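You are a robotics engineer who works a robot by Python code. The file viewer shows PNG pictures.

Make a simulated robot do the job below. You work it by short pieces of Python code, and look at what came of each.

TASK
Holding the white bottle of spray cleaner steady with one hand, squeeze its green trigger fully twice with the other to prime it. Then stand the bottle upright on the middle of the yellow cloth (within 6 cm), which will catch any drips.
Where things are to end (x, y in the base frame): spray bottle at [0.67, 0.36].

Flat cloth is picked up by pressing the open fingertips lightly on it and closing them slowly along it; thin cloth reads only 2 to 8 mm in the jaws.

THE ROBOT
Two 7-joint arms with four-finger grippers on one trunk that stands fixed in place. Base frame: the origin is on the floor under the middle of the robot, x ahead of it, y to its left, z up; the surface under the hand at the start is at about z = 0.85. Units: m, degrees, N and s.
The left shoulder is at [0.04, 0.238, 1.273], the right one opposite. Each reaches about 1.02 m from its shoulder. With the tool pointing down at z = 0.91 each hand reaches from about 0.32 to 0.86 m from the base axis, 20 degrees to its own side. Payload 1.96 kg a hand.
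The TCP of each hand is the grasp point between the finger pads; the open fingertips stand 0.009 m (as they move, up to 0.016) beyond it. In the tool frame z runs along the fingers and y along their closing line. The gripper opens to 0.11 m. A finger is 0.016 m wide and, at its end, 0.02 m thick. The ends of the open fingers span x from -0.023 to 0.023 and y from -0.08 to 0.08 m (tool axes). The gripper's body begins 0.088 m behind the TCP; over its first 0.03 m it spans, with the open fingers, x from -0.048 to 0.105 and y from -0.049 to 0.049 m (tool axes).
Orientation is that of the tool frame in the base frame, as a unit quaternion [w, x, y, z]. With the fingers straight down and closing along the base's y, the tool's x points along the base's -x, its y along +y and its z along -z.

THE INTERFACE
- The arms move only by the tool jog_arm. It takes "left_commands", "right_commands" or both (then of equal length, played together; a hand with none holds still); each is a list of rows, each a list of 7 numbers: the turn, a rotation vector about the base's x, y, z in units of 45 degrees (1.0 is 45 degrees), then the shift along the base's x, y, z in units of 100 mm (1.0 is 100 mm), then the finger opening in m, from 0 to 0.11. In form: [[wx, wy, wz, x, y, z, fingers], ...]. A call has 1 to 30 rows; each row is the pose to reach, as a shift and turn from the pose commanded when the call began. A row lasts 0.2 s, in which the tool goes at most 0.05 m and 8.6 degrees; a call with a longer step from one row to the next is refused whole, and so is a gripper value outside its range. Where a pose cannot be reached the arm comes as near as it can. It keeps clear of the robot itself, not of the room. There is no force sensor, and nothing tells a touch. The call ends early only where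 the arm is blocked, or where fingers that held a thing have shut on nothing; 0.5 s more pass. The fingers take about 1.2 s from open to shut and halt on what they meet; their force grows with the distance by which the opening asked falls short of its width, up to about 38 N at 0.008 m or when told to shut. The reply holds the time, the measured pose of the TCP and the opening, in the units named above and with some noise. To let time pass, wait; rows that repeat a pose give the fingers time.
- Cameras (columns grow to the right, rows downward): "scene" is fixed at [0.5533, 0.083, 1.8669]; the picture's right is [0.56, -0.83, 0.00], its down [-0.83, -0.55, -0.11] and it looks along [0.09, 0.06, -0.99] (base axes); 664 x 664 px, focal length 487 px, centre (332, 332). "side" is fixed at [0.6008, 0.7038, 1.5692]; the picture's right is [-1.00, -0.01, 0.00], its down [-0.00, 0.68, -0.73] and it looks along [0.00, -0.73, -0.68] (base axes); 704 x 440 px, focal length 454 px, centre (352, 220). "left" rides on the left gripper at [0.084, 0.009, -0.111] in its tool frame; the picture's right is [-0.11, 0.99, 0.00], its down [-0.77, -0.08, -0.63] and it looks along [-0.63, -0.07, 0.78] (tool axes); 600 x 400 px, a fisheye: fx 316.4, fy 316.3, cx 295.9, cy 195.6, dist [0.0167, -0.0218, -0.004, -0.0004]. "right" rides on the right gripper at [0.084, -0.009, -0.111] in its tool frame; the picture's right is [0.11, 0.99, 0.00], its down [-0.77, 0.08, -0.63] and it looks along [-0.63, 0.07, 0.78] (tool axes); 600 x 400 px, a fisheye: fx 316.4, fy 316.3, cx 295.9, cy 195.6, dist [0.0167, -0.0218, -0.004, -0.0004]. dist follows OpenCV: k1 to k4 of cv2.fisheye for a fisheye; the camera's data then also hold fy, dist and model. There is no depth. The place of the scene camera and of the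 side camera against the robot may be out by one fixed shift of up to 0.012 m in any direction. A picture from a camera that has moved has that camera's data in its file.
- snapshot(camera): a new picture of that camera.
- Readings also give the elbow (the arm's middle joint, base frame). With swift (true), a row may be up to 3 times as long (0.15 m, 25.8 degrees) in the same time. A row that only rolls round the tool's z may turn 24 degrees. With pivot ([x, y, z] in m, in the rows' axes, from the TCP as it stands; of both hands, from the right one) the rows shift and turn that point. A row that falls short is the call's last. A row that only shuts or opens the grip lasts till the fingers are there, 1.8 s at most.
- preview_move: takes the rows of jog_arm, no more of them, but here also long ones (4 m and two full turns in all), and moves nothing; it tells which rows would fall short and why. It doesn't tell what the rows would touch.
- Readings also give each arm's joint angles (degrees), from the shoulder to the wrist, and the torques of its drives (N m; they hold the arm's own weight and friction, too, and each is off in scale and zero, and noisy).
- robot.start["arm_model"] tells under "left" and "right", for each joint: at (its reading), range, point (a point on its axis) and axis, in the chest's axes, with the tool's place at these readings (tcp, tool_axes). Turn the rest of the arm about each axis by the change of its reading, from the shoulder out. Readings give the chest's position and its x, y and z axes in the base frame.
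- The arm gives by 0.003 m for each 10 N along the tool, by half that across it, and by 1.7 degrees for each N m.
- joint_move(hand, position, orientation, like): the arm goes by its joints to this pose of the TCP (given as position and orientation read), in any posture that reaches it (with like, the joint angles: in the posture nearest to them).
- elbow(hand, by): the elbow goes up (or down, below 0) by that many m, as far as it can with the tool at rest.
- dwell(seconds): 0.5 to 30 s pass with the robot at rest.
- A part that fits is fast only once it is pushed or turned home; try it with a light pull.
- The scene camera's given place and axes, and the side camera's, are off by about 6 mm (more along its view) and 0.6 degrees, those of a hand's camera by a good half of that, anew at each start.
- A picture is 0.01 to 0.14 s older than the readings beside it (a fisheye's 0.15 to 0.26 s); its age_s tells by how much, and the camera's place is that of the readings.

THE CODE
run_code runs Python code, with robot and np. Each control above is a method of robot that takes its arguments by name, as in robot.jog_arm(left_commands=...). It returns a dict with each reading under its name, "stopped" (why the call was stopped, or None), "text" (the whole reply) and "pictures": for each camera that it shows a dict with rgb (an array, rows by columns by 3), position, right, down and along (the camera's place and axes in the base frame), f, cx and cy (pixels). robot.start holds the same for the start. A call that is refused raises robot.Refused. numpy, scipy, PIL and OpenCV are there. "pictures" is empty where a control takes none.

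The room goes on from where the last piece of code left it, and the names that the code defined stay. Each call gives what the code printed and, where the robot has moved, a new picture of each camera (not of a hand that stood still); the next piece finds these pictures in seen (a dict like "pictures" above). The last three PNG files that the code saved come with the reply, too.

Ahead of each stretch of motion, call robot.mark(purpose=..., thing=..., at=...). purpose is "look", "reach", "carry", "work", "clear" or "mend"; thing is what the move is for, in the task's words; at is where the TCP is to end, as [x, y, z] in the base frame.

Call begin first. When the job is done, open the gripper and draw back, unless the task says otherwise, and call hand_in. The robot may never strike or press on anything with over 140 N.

Request:
begin()

```text
The code runs in /workdir/runs/start0.
time: 0.0
left_position: [0.481, 0.2178, 1.1354]
left_orientation: [0.0, -0.019, 1.0, 0.0]
left_grip_width: 0.1099
left_joint angles: [102.1, 47.2, -90.6, 121.5, -115.9, 113.3, -140.6]
left_joint torques: [22.5, -3.29, 7.85, -1.19, 0.04, -0.08, -0.42]
left_elbow: [0.3547, 0.5381, 1.3423]
right_position: [0.3519, -0.1017, 1.2293]
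right_orientation: [-0.001, -0.015, 1.0, 0.001]
right_grip_width: 0.1099
right_joint angles: [113.3, 31.6, -81.4, 132.7, -97.5, 111.3, -115.0]
right_joint torques: [24.55, -1.26, 8.57, -2.38, 0.05, 0.13, -0.01]
right_elbow: [0.4009, -0.4422, 1.4346]
chest position: [0.0003, -0.0002, 1.2738]
chest axes: [[1.0, 0.0, 0.0], [0.0, 1.0, 0.0], [0.0, 0.0, 1.0]]
at 0 s; pictures: scene, right, left, side
```

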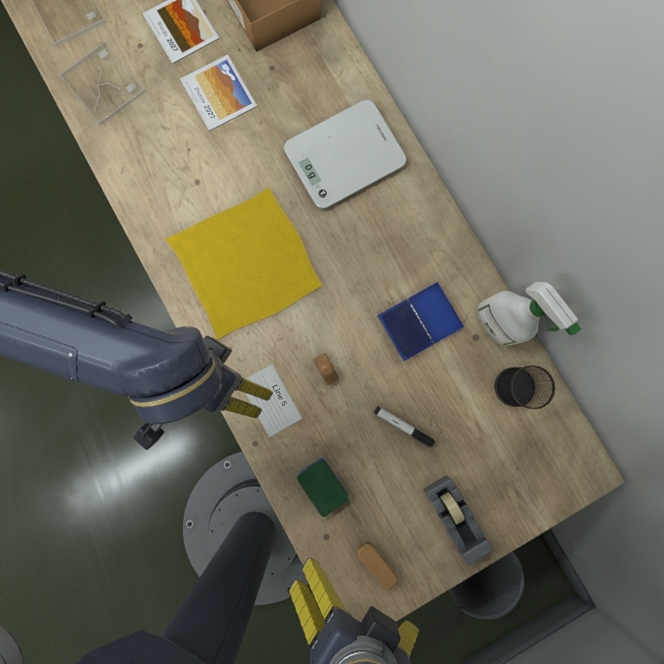

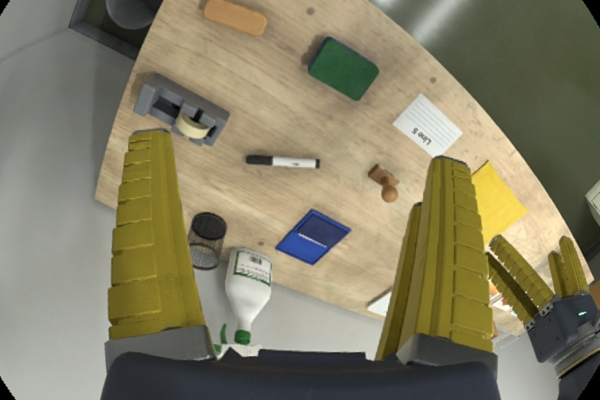

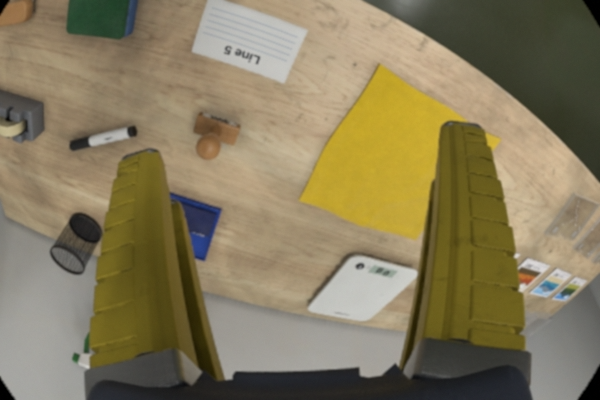

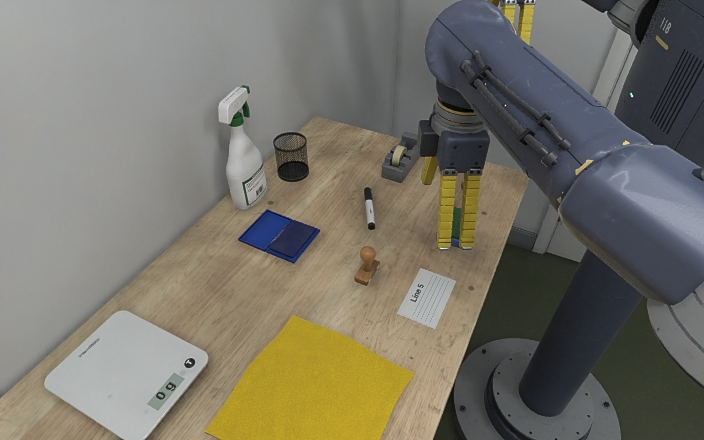

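```python
from PIL import Image
import cv2
S=robot.start
print({k:v for k,v in S.items() if k not in('pictures','text')})
P=S['pictures']
for k,v in P.items():
    print(k,{a:b for a,b in v.items() if a!='rgb'})
def crop(pic,box,sc,name):
    im=Image.fromarray(np.asarray(pic['rgb']).astype(np.uint8)).crop(box)
    im=im.resize((im.width*sc,im.height*sc),Image.BICUBIC); im.save(name)
crop(P['scene'],(460,260,600,400),7,'a.png')
crop(P['side'],(190,70,330,230),6,'b.png')
crop(P['right'],(170,200,330,380),6,'c.png')
```

```text
{'stopped': None, 'time': 0.0, 'left_position': [0.481, 0.2178, 1.1354], 'left_orientation': [0.0, -0.019, 1.0, 0.0], 'left_grip_width': 0.1099, 'left_joint angles': [102.1, 47.2, -90.6, 121.5, -115.9, 113.3, -140.6], 'left_joint torques': [22.5, -3.29, 7.85, -1.19, 0.04, -0.08, -0.42], 'left_elbow': [0.3547, 0.5381, 1.3423], 'right_position': [0.3519, -0.1017, 1.2293], 'right_orientation': [-0.001, -0.015, 1.0, 0.001], 'right_grip_width': 0.1099, 'right_joint angles': [113.3, 31.6, -81.4, 132.7, -97.5, 111.3, -115.0], 'right_joint torques': [24.55, -1.26, 8.57, -2.38, 0.05, 0.13, -0.01], 'right_elbow': [0.4009, -0.4422, 1.4346], 'chest position': [0.0003, -0.0002, 1.2738], 'chest axes': [[1.0, 0.0, 0.0], [0.0, 1.0, 0.0], [0.0, 0.0, 1.0]], 'arm_model': {'left': {'at': [102.05, 47.15, -90.62, 121.46, -115.89, 113.29, -140.6], 'range': [[-66.0, 170.0], [-23.0, 147.0], [-147.0, 147.0], [2.0, 144.0], [-164.0, 164.0], [-164.0, 164.0], [-172.0, 172.0]], 'point': [[0.04, 0.1611, 0.0], [0.04, 0.2383, 0.0], [0.1283, 0.3356, 0.0189], [0.3581, 0.5403, 0.0676], [0.4186, 0.4434, 0.0792], [0.4808, 0.2185, 0.0903], [0.4807, 0.2185, 0.0353]], 'axis': [[0.0, -1.0, 0.0], [-0.2088, 0.0, 0.978], [-0.6651, -0.7332, -0.142], [0.201, 0.0074, -0.9796], [-0.2663, 0.9627, -0.0474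], [0.5252, 0.6894, 0.499], [0.0006, 0.0013, 1.0]], 'slides': [False, False, False, False, False, False, False], 'tcp': [0.4806, 0.2182, -0.1376], 'tool_axes': [[-0.9993, -0.0364, 0.0006], [-0.0364, 0.9993, -0.0013], [-0.0006, -0.0013, -1.0]]}, 'right': {'at': [113.28, 31.57, -81.39, 132.68, -97.5, 111.26, -115.01], 'range': [[-66.0, 170.0], [-23.0, 147.0], [-147.0, 147.0], [2.0, 144.0], [-164.0, 164.0], [-164.0, 164.0], [-172.0, 172.0]], 'point': [[0.04, -0.1611, 0.0], [0.04, -0.2383, 0.0], [0.1439, -0.3078, 0.0447], [0.4001, -0.4421, 0.1603], [0.4038, -0.3289, 0.1787], [0.3514, -0.1013, 0.1842], [0.3513, -0.1012, 0.1292]], 'axis': [[0.0, -1.0, 0.0], [0.3952, 0.0, -0.9186], [0.7827, -0.5235, 0.3367], [-0.4627, -0.1276, 0.8773], [-0.2245, 0.9742, 0.0233], [-0.7962, 0.3418, -0.4991], [-0.0007, 0.0015, -1.0]], 'slides': [False, False, False, False, False, False, False], 'tcp': [0.3512, -0.101, -0.0437], 'tool_axes': [[-0.9995, -0.0316, 0.0006], [-0.0316, 0.9995, 0.0015], [-0.0007, 0.0015, -1.0]]}}}
scene {'position': array([0.5533, 0.083 , 1.8669]), 'right': array([ 0.5572, -0.8304,  0.    ]), 'down': array([-0.8253, -0.5538, -0.1105]), 'along': array([ 0.0918,  0.0616, -0.9939]), 'f': 486.9, 'cx': 332.0, 'cy': 332.0, 'age_s': 0.037}
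right {'position': array([ 0.2681, -0.1122,  1.339 ]), 'right': array([-0.1373,  0.9905,  0.0026]), 'down': array([0.7701, 0.1051, 0.6292]), 'along': array([ 0.6229,  0.0885, -0.7773]), 'f': 316.4, 'cx': 295.9, 'cy': 195.6, 'fy': 316.3, 'dist': array([ 0.0167, -0.0218, -0.004 , -0.0004]), 'model': 'fisheye', 'age_s': 0.225}
left {'position': array([0.3969, 0.2226, 1.2466]), 'right': array([ 0.0697,  0.9975, -0.001 ]), 'down': array([ 0.7754, -0.0536,  0.6292]), 'along': array([ 0.6276, -0.0445, -0.7773]), 'f': 316.4, 'cx': 295.9, 'cy': 195.6, 'fy': 316.3, 'dist': array([ 0.0167, -0.0218, -0.004 , -0.0004]), 'model': 'fisheye', 'age_s': 0.203}
side {'position': array([0.6008, 0.7038, 1.5692]), 'right': array([-1.    , -0.0065,  0.    ]), 'down': array([-0.0045,  0.682 , -0.7314]), 'along': array([ 0.0048, -0.7313, -0.682 ]), 'f': 454.1, 'cx': 352.0, 'cy': 220.0, 'age_s': 0.037}
at 0 s; pictures: a.png, b.png, c.png
```

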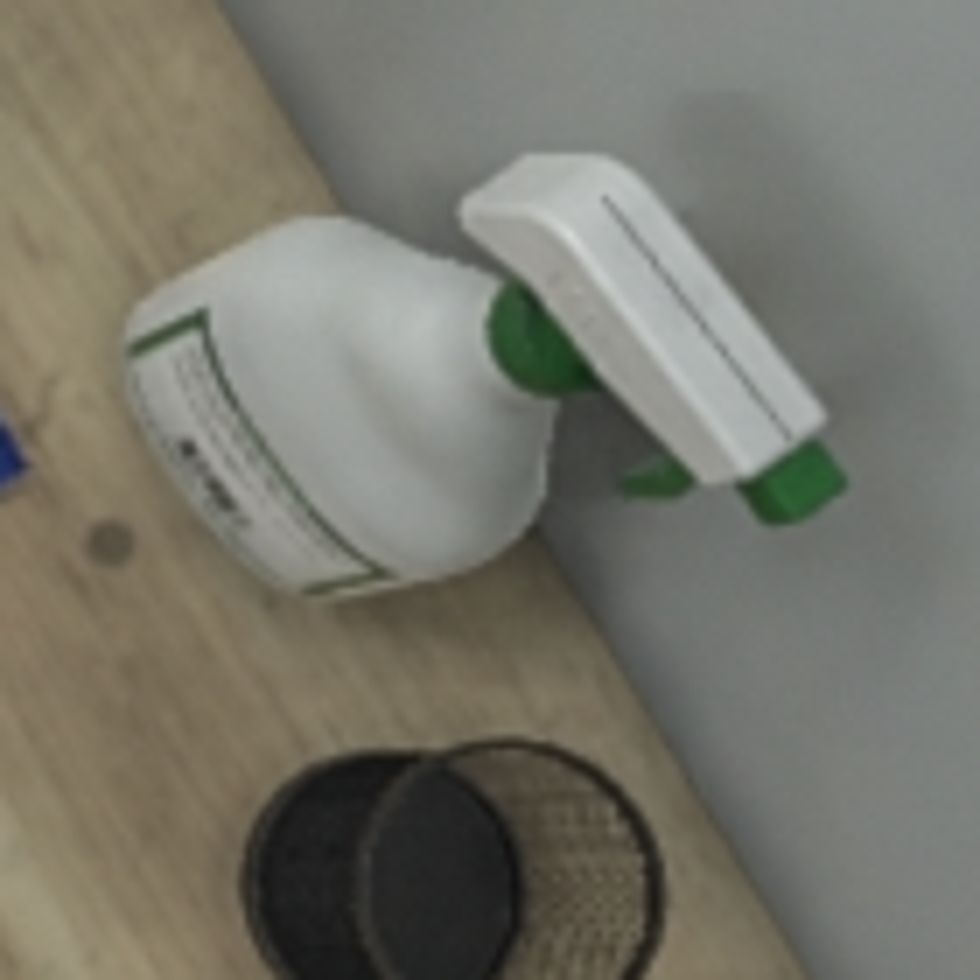

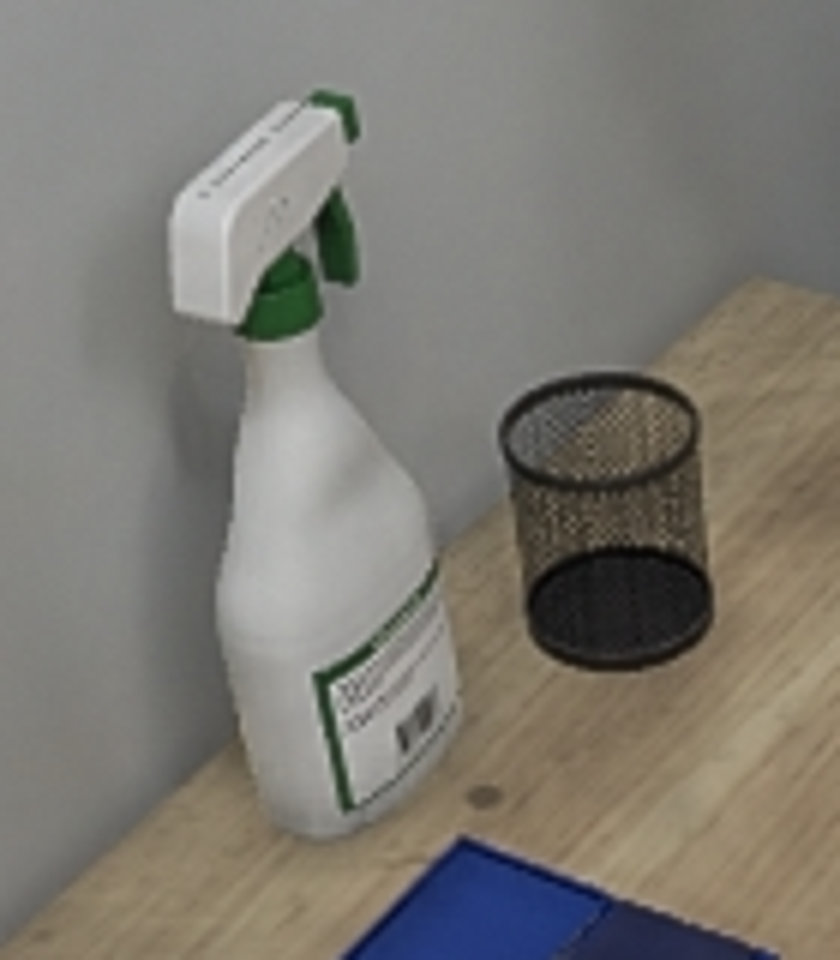

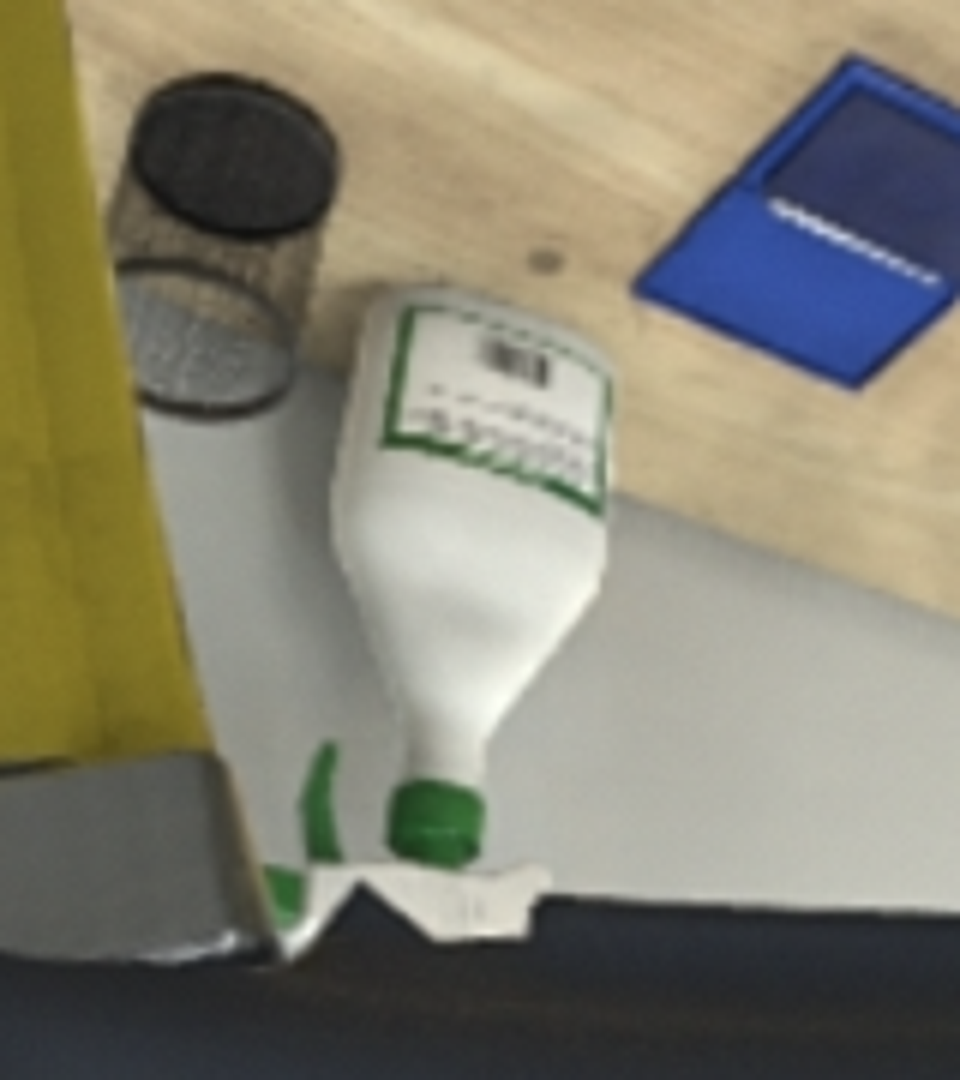

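```python
from scipy.spatial.transform import Rotation as Rot
def ray(pic,u,v):
    if 'dist' in pic and pic.get('model')=='fisheye':
        K=np.array([[pic['f'],0,pic['cx']],[0,pic['fy'],pic['cy']],[0,0,1.]])
        x,y=cv2.fisheye.undistortPoints(np.array([[[u,v]]],float),K,np.array(pic['dist'],float))[0,0]
    else:
        x=(u-pic['cx'])/pic['f']; y=(v-pic['cy'])/pic['f']
    d=x*np.array(pic['right'])+y*np.array(pic['down'])+np.array(pic['along'])
    return np.array(pic['position']),d/np.linalg.norm(d)
def proj(pic,X):
    X=np.atleast_2d(X)-np.array(pic['position'])
    c=np.stack([X@pic['right'],X@pic['down'],X@pic['along']],1)
    if pic.get('model')=='fisheye':
        r=np.hypot(c[:,0],c[:,1]); th=np.arctan2(r,c[:,2]); k=pic['dist']
        td=th*(1+k[0]*th**2+k[1]*th**4+k[2]*th**6+k[3]*th**8)
        return np.stack([pic['cx']+pic['f']*td*c[:,0]/r,pic['cy']+pic['fy']*td*c[:,1]/r],1)
    return np.stack([pic['cx']+pic['f']*c[:,0]/c[:,2],pic['cy']+pic['f']*c[:,1]/c[:,2]],1)
def tri(*obs):
    A=np.zeros((3,3));b=np.zeros(3);rs=[]
    for pic,u,v in obs:
        o,d=ray(pic,u,v);M=np.eye(3)-np.outer(d,d);A+=M;b+=M@o;rs.append((o,M))
    X=np.linalg.solve(A,b)
    return X.round(4),[round(float(np.linalg.norm(M@(X-o))),4) for o,M in rs]
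def onz(pic,u,v,z):
    o,d=ray(pic,u,v); return (o+d*(z-o[2])/d[2]).round(4)
sc=lambda x,y:(P['scene'],460+x/7-.5,260+y/7-.5)
sd=lambda x,y:(P['side'],190+x/6-.5,70+y/6-.5)
rt=lambda x,y:(P['right'],170+x/6-.5,200+y/6-.5)
print('knot',tri(sc(110,542),sd(484,797),rt(545,260)),tri(sc(110,542),sd(484,797)))
print('line back',tri(sc(603,197),sd(200,197)))
print('line front',tri(sc(790,440),sd(310,103)))
print('trig tip',tri(sc(622,488),sd(343,284),rt(330,742)))
print('label TL',tri(sc(207,312),sd(314,675),rt(603,517)))
print('label TR',tri(sc(395,577),sd(438,568),rt(380,447)))
print('label BL',tri(sc(130,352),sd(342,812),rt(612,372)))
print('cup bottom',tri(sc(385,885),sd(620,605),rt(235,160)))
print('cup top',tri(sc(512,890),sd(600,430),rt(200,340)))
print('cloth',tri((P['scene'],322,287),(P['side'],294,316),(P['left'],301,200)),tri((P['scene'],218,340),(P['side'],414,373),(P['left'],380,64)))
for p in [(167,239),(270,188),(322,287),(218,340)]: print(onz(P['scene'],*p,.85))
print('table');
for p in [(624,483),(335,0),(400,618),(0,10),(500,270)]: print(onz(P['scene'],*p,.85))
for n,p in dict(pad1=(378,317),pad2=(438,283),pad3=(464,326),pad4=(404,360),stamp=(326,369),m1=(376,410),m2=(433,443),scale1=(320,210),scale2=(408,162),tape1=(440,480),green=(322,487)).items(): print(n,onz(P['scene'],*p,.86))
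def avg(cam,n=8):
    ims=[];
    for i in range(n):
        r=robot.snapshot(camera=cam); p=r['pictures'][cam]; ims.append(np.asarray(p['rgb'],float))
    p=dict(p); p['rgb']=np.mean(ims,0); return p
A0={c:avg(c) for c in ['scene','side','right','left']}
crop(A0['scene'],(460,260,600,370),8,'a.png')
crop(A0['side'],(200,75,290,220),8,'b.png')
crop(A0['right'],(200,235,290,370),8,'c.png')
```

```text
knot (array([ 0.802 , -0.1139,  0.859 ]), [0.0065, 0.003, 0.0046]) (array([ 0.7999, -0.1055,  0.8704]), [0.0011, 0.0011])
line back (array([ 0.8611, -0.1062,  1.1292]), [0.0007, 0.0007])
line front (array([ 0.8361, -0.167 ,  1.132 ]), [0.0011, 0.0011])
trig tip (array([ 0.835 , -0.1707,  1.0538]), [0.0044, 0.005, 0.0042])
label TL (array([ 0.8503, -0.0855,  0.9415]), [0.0053, 0.0039, 0.0041])
label TR (array([ 0.8189, -0.1663,  0.937 ]), [0.0035, 0.0018, 0.0037])
label BL (array([ 0.8498, -0.0855,  0.8736]), [0.0057, 0.0046, 0.0047])
cup bottom (array([ 0.7589, -0.2303,  0.867 ]), [0.0048, 0.003, 0.0034])
cup top (array([ 0.7583, -0.2289,  0.9542]), [0.0027, 0.0043, 0.0049])
cloth (array([0.7116, 0.2118, 0.8685]), [0.003, 0.001, 0.0035]) (array([0.5014, 0.3243, 0.8694]), [0.0058, 0.0013, 0.0066])
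[0.6167 0.5521 0.85  ]
[0.8336 0.4333 0.85  ]
[0.7152 0.2172 0.85  ]
[0.5    0.3352 0.85  ]
table
[ 0.7215 -0.5185  0.85  ]
[1.2817 0.5636 0.85  ]
[ 0.2506 -0.2816  0.85  ]
[0.8378 1.1808 0.85  ]
[ 0.9572 -0.0772  0.85  ]
pad1 [0.726  0.0832 0.86  ]
pad2 [0.8567 0.018  0.86  ]
pad3 [ 0.81  -0.076  0.86 ]
pad4 [ 0.6809 -0.0107  0.86  ]
stamp [0.5756 0.1129 0.86  ]
m1 [ 0.5632 -0.0187  0.86  ]
m2 [ 0.5723 -0.1511  0.86  ]
scale1 [0.8502 0.3131 0.86  ]
scale2 [1.0454 0.2151 0.86  ]
tape1 [ 0.5185 -0.2021  0.86  ]
green [ 0.3749 -0.0125  0.86  ]
at 0 s; pictures: a.png, b.png, c.png
```

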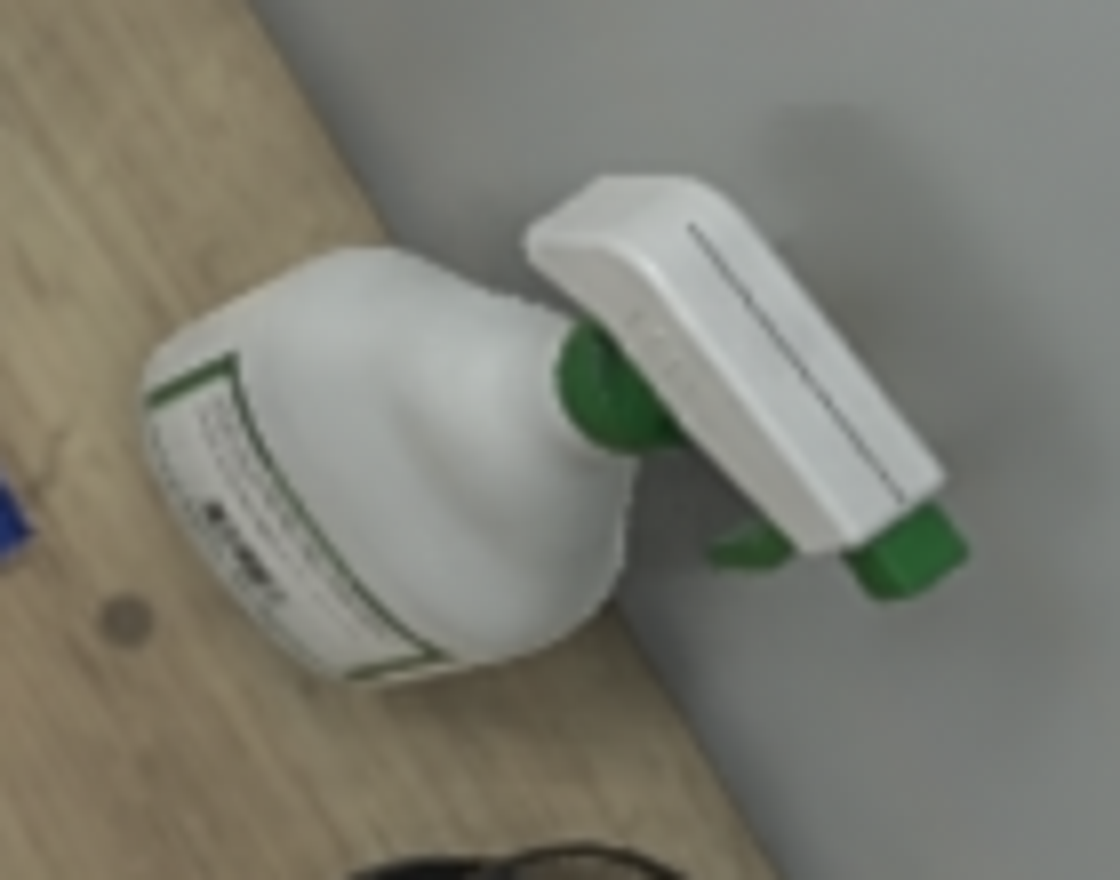

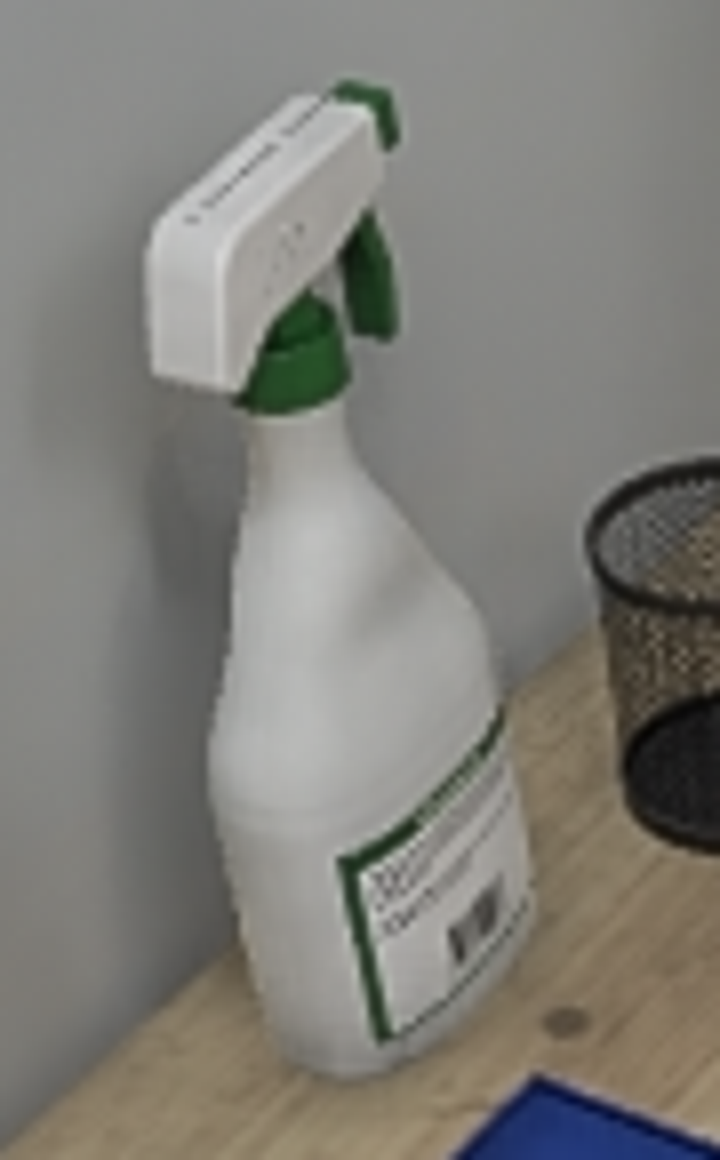

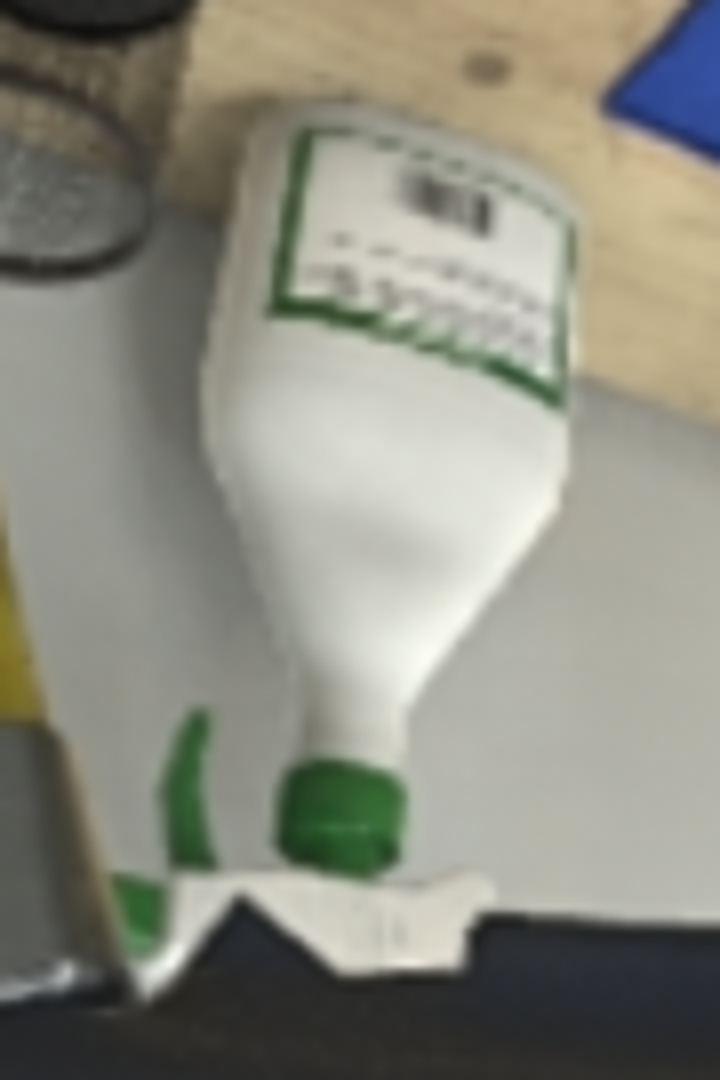

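```python
crop(A0['scene'],(150,160,570,640),3,'a.png')
crop(A0['side'],(180,100,560,440),4,'b.png')
crop(A0['right'],(90,0,540,340),3,'c.png')
```

```text
at 0 s; pictures: a.png, b.png, c.png
```

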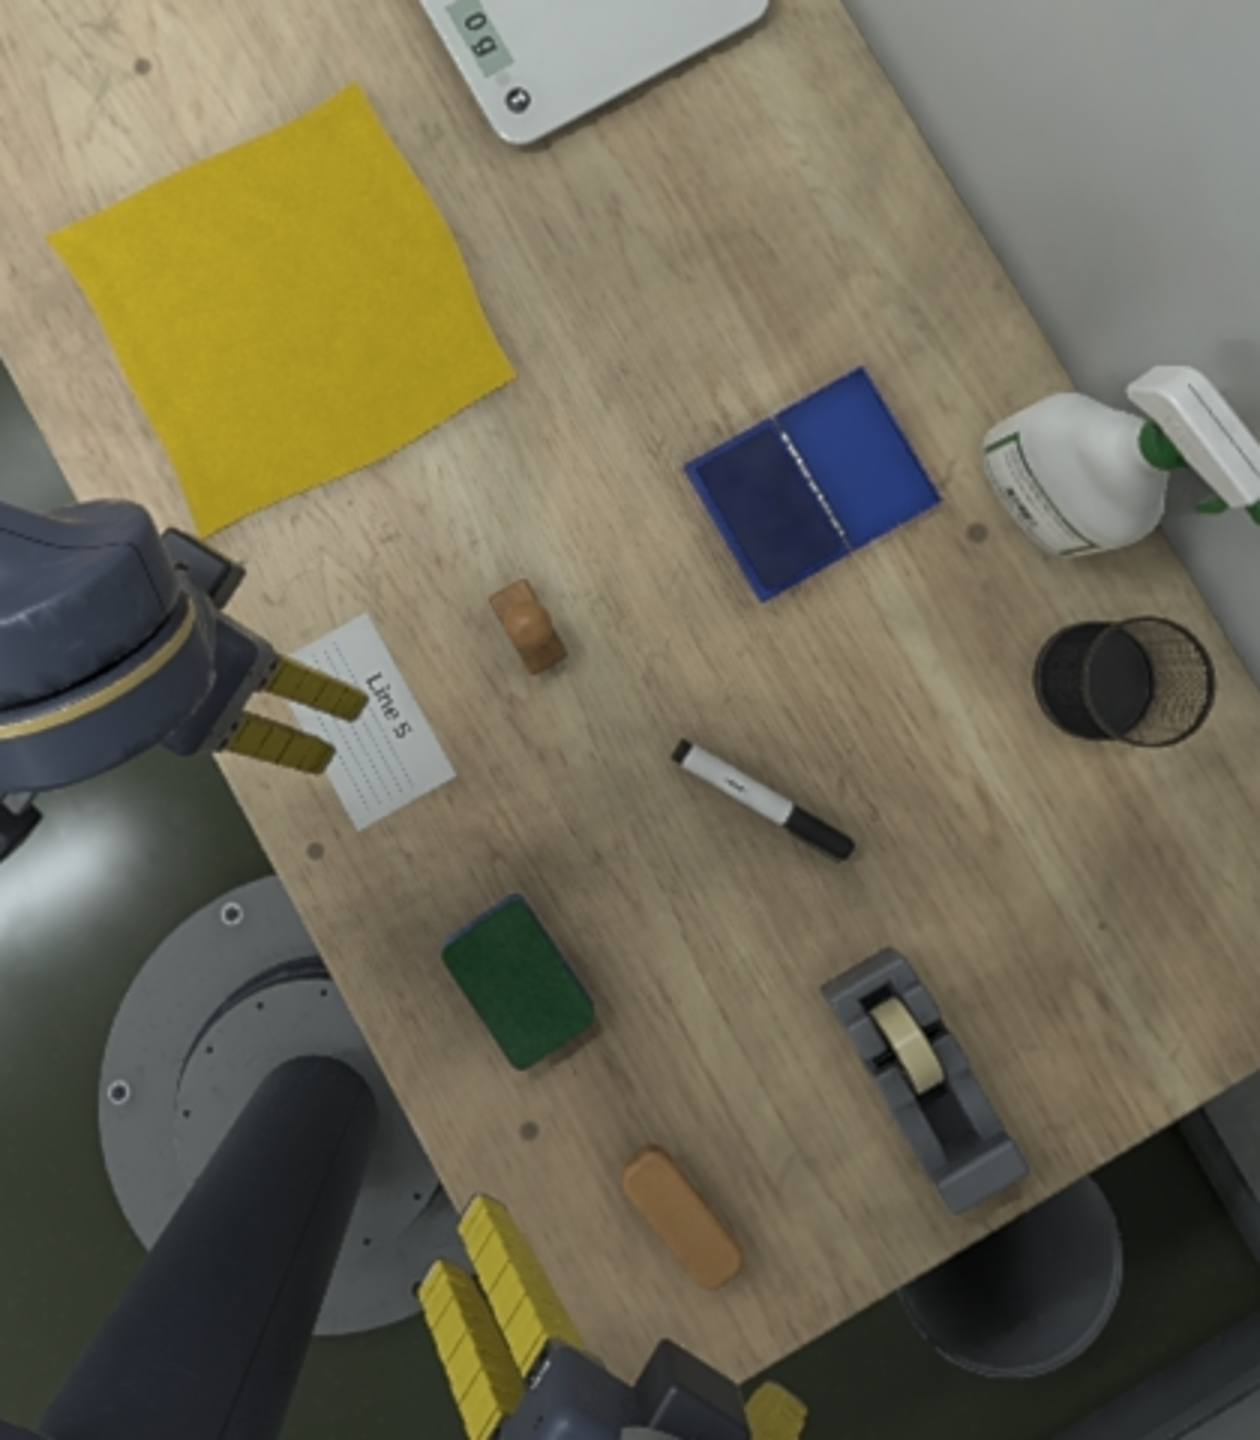

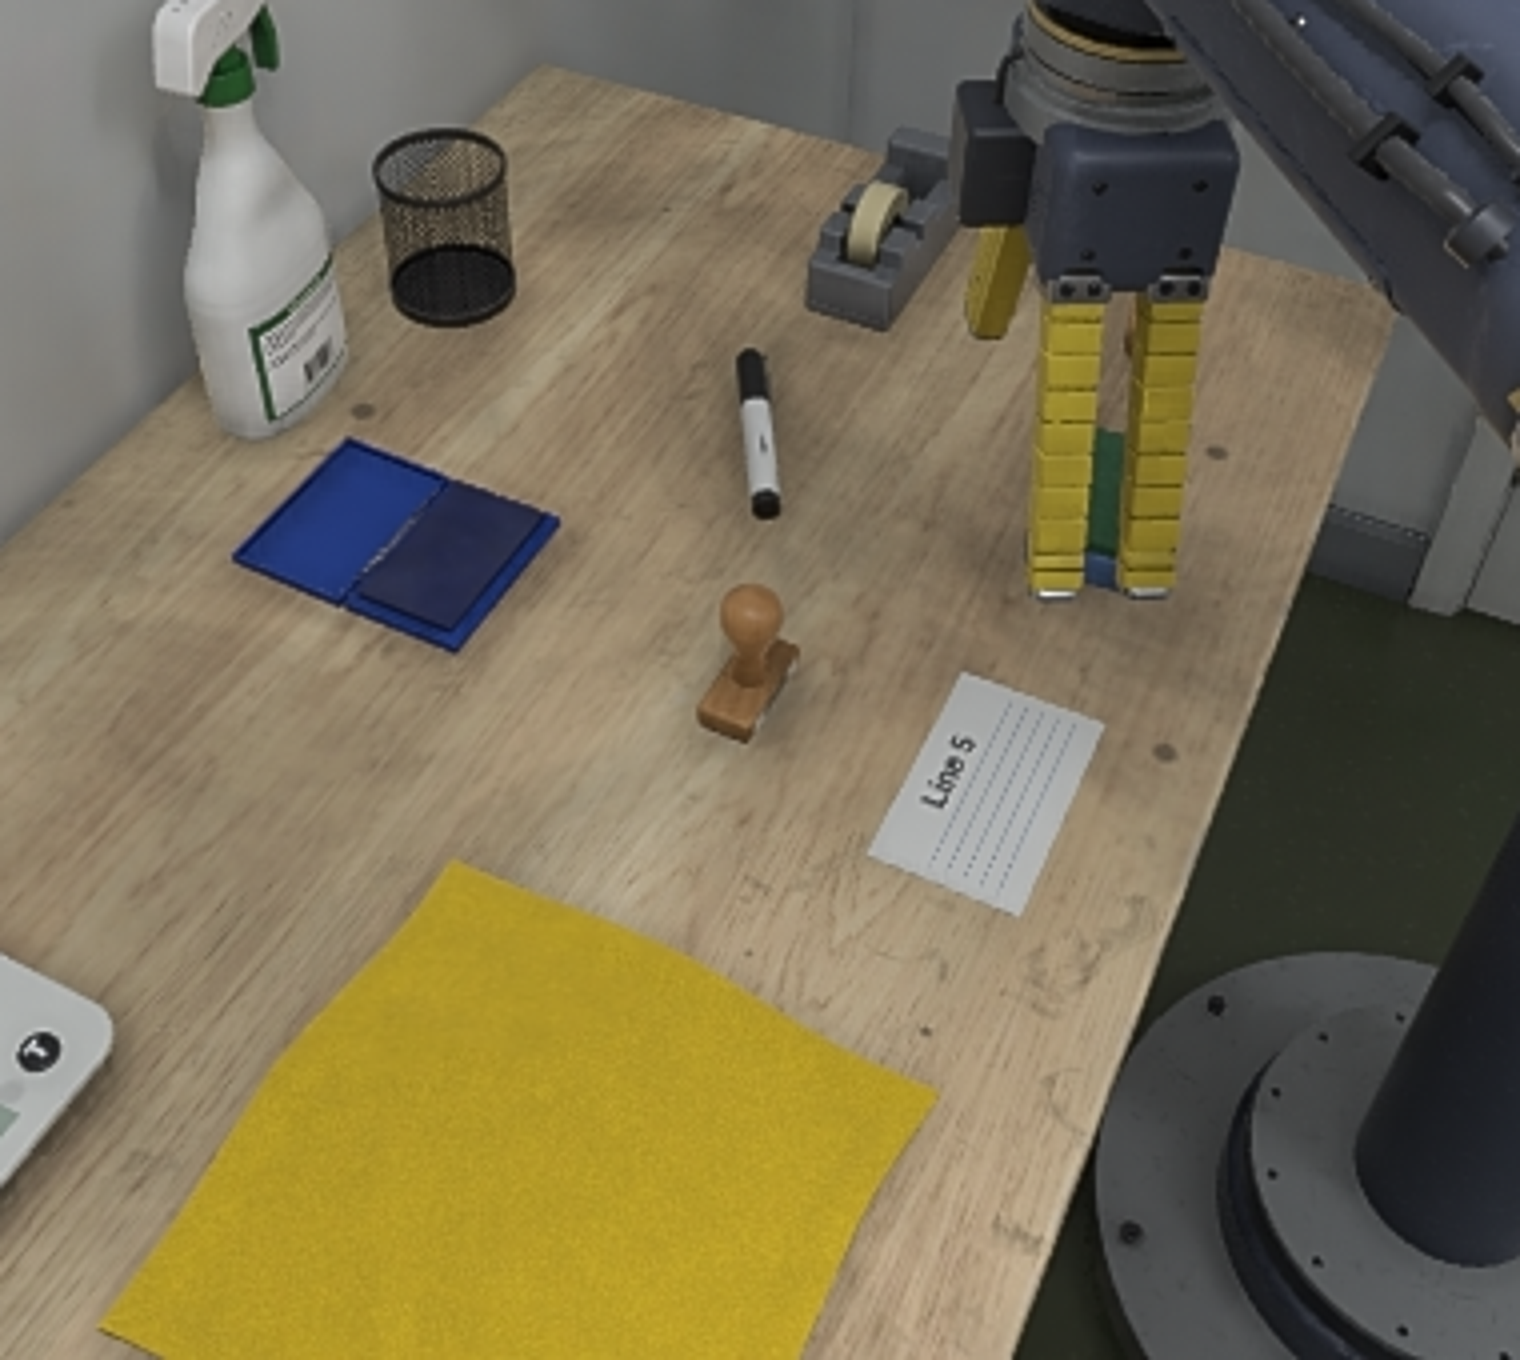

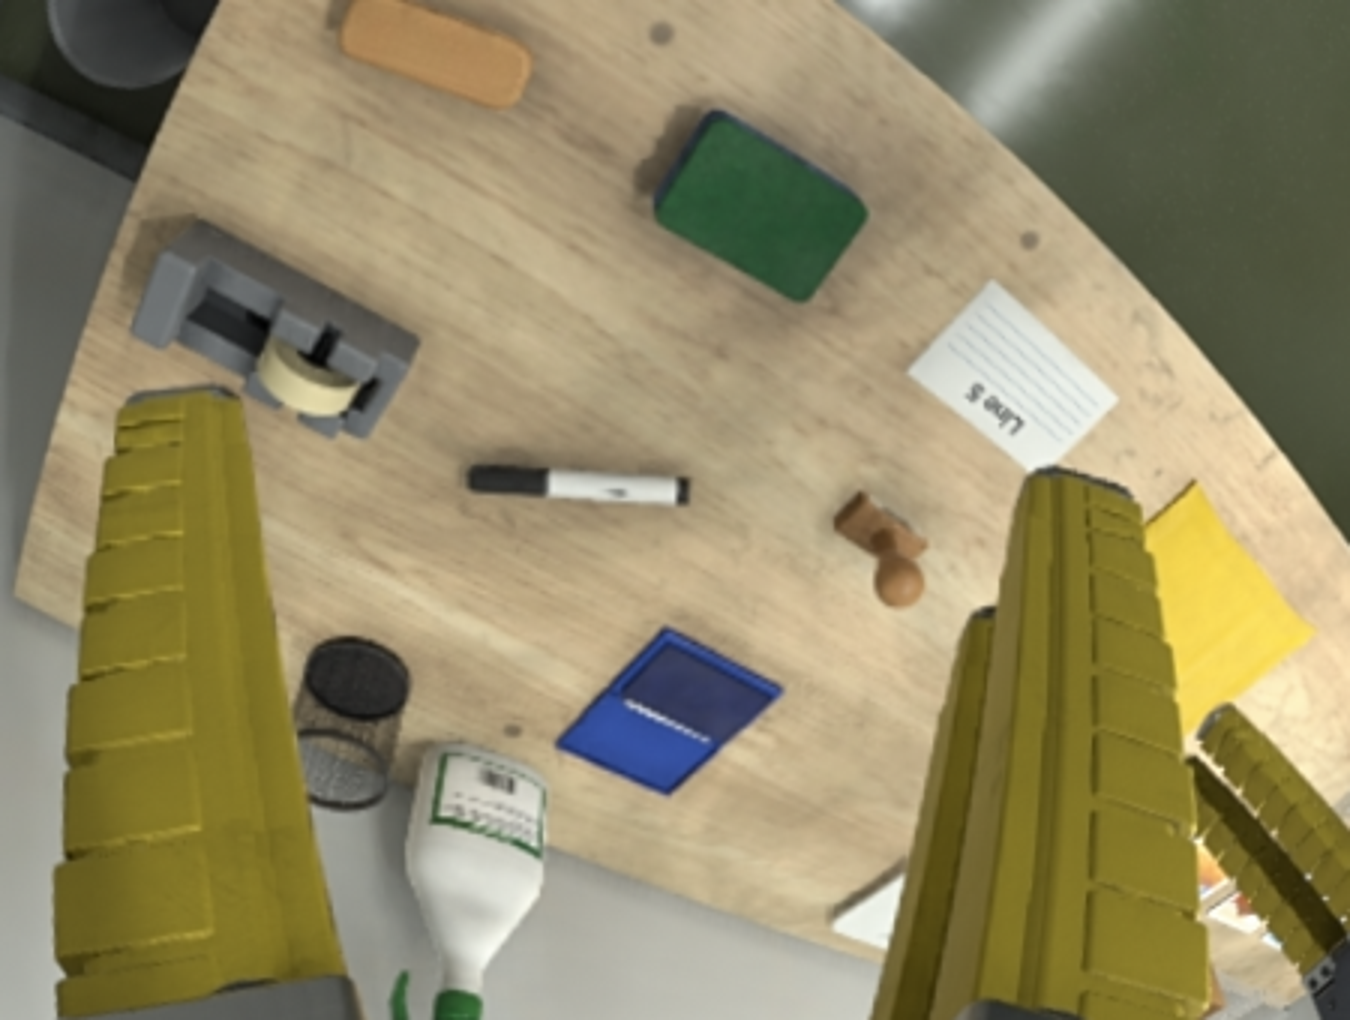

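```python
crop(A0['left'],(0,0,600,400),3,'a2.png')
crop(A0['scene'],(190,340,300,440),9,'b2.png')
crop(A0['side'],(405,150,505,260),9,'c2.png')
```

```text
at 0 s; pictures: a2.png, b2.png, c2.png
```

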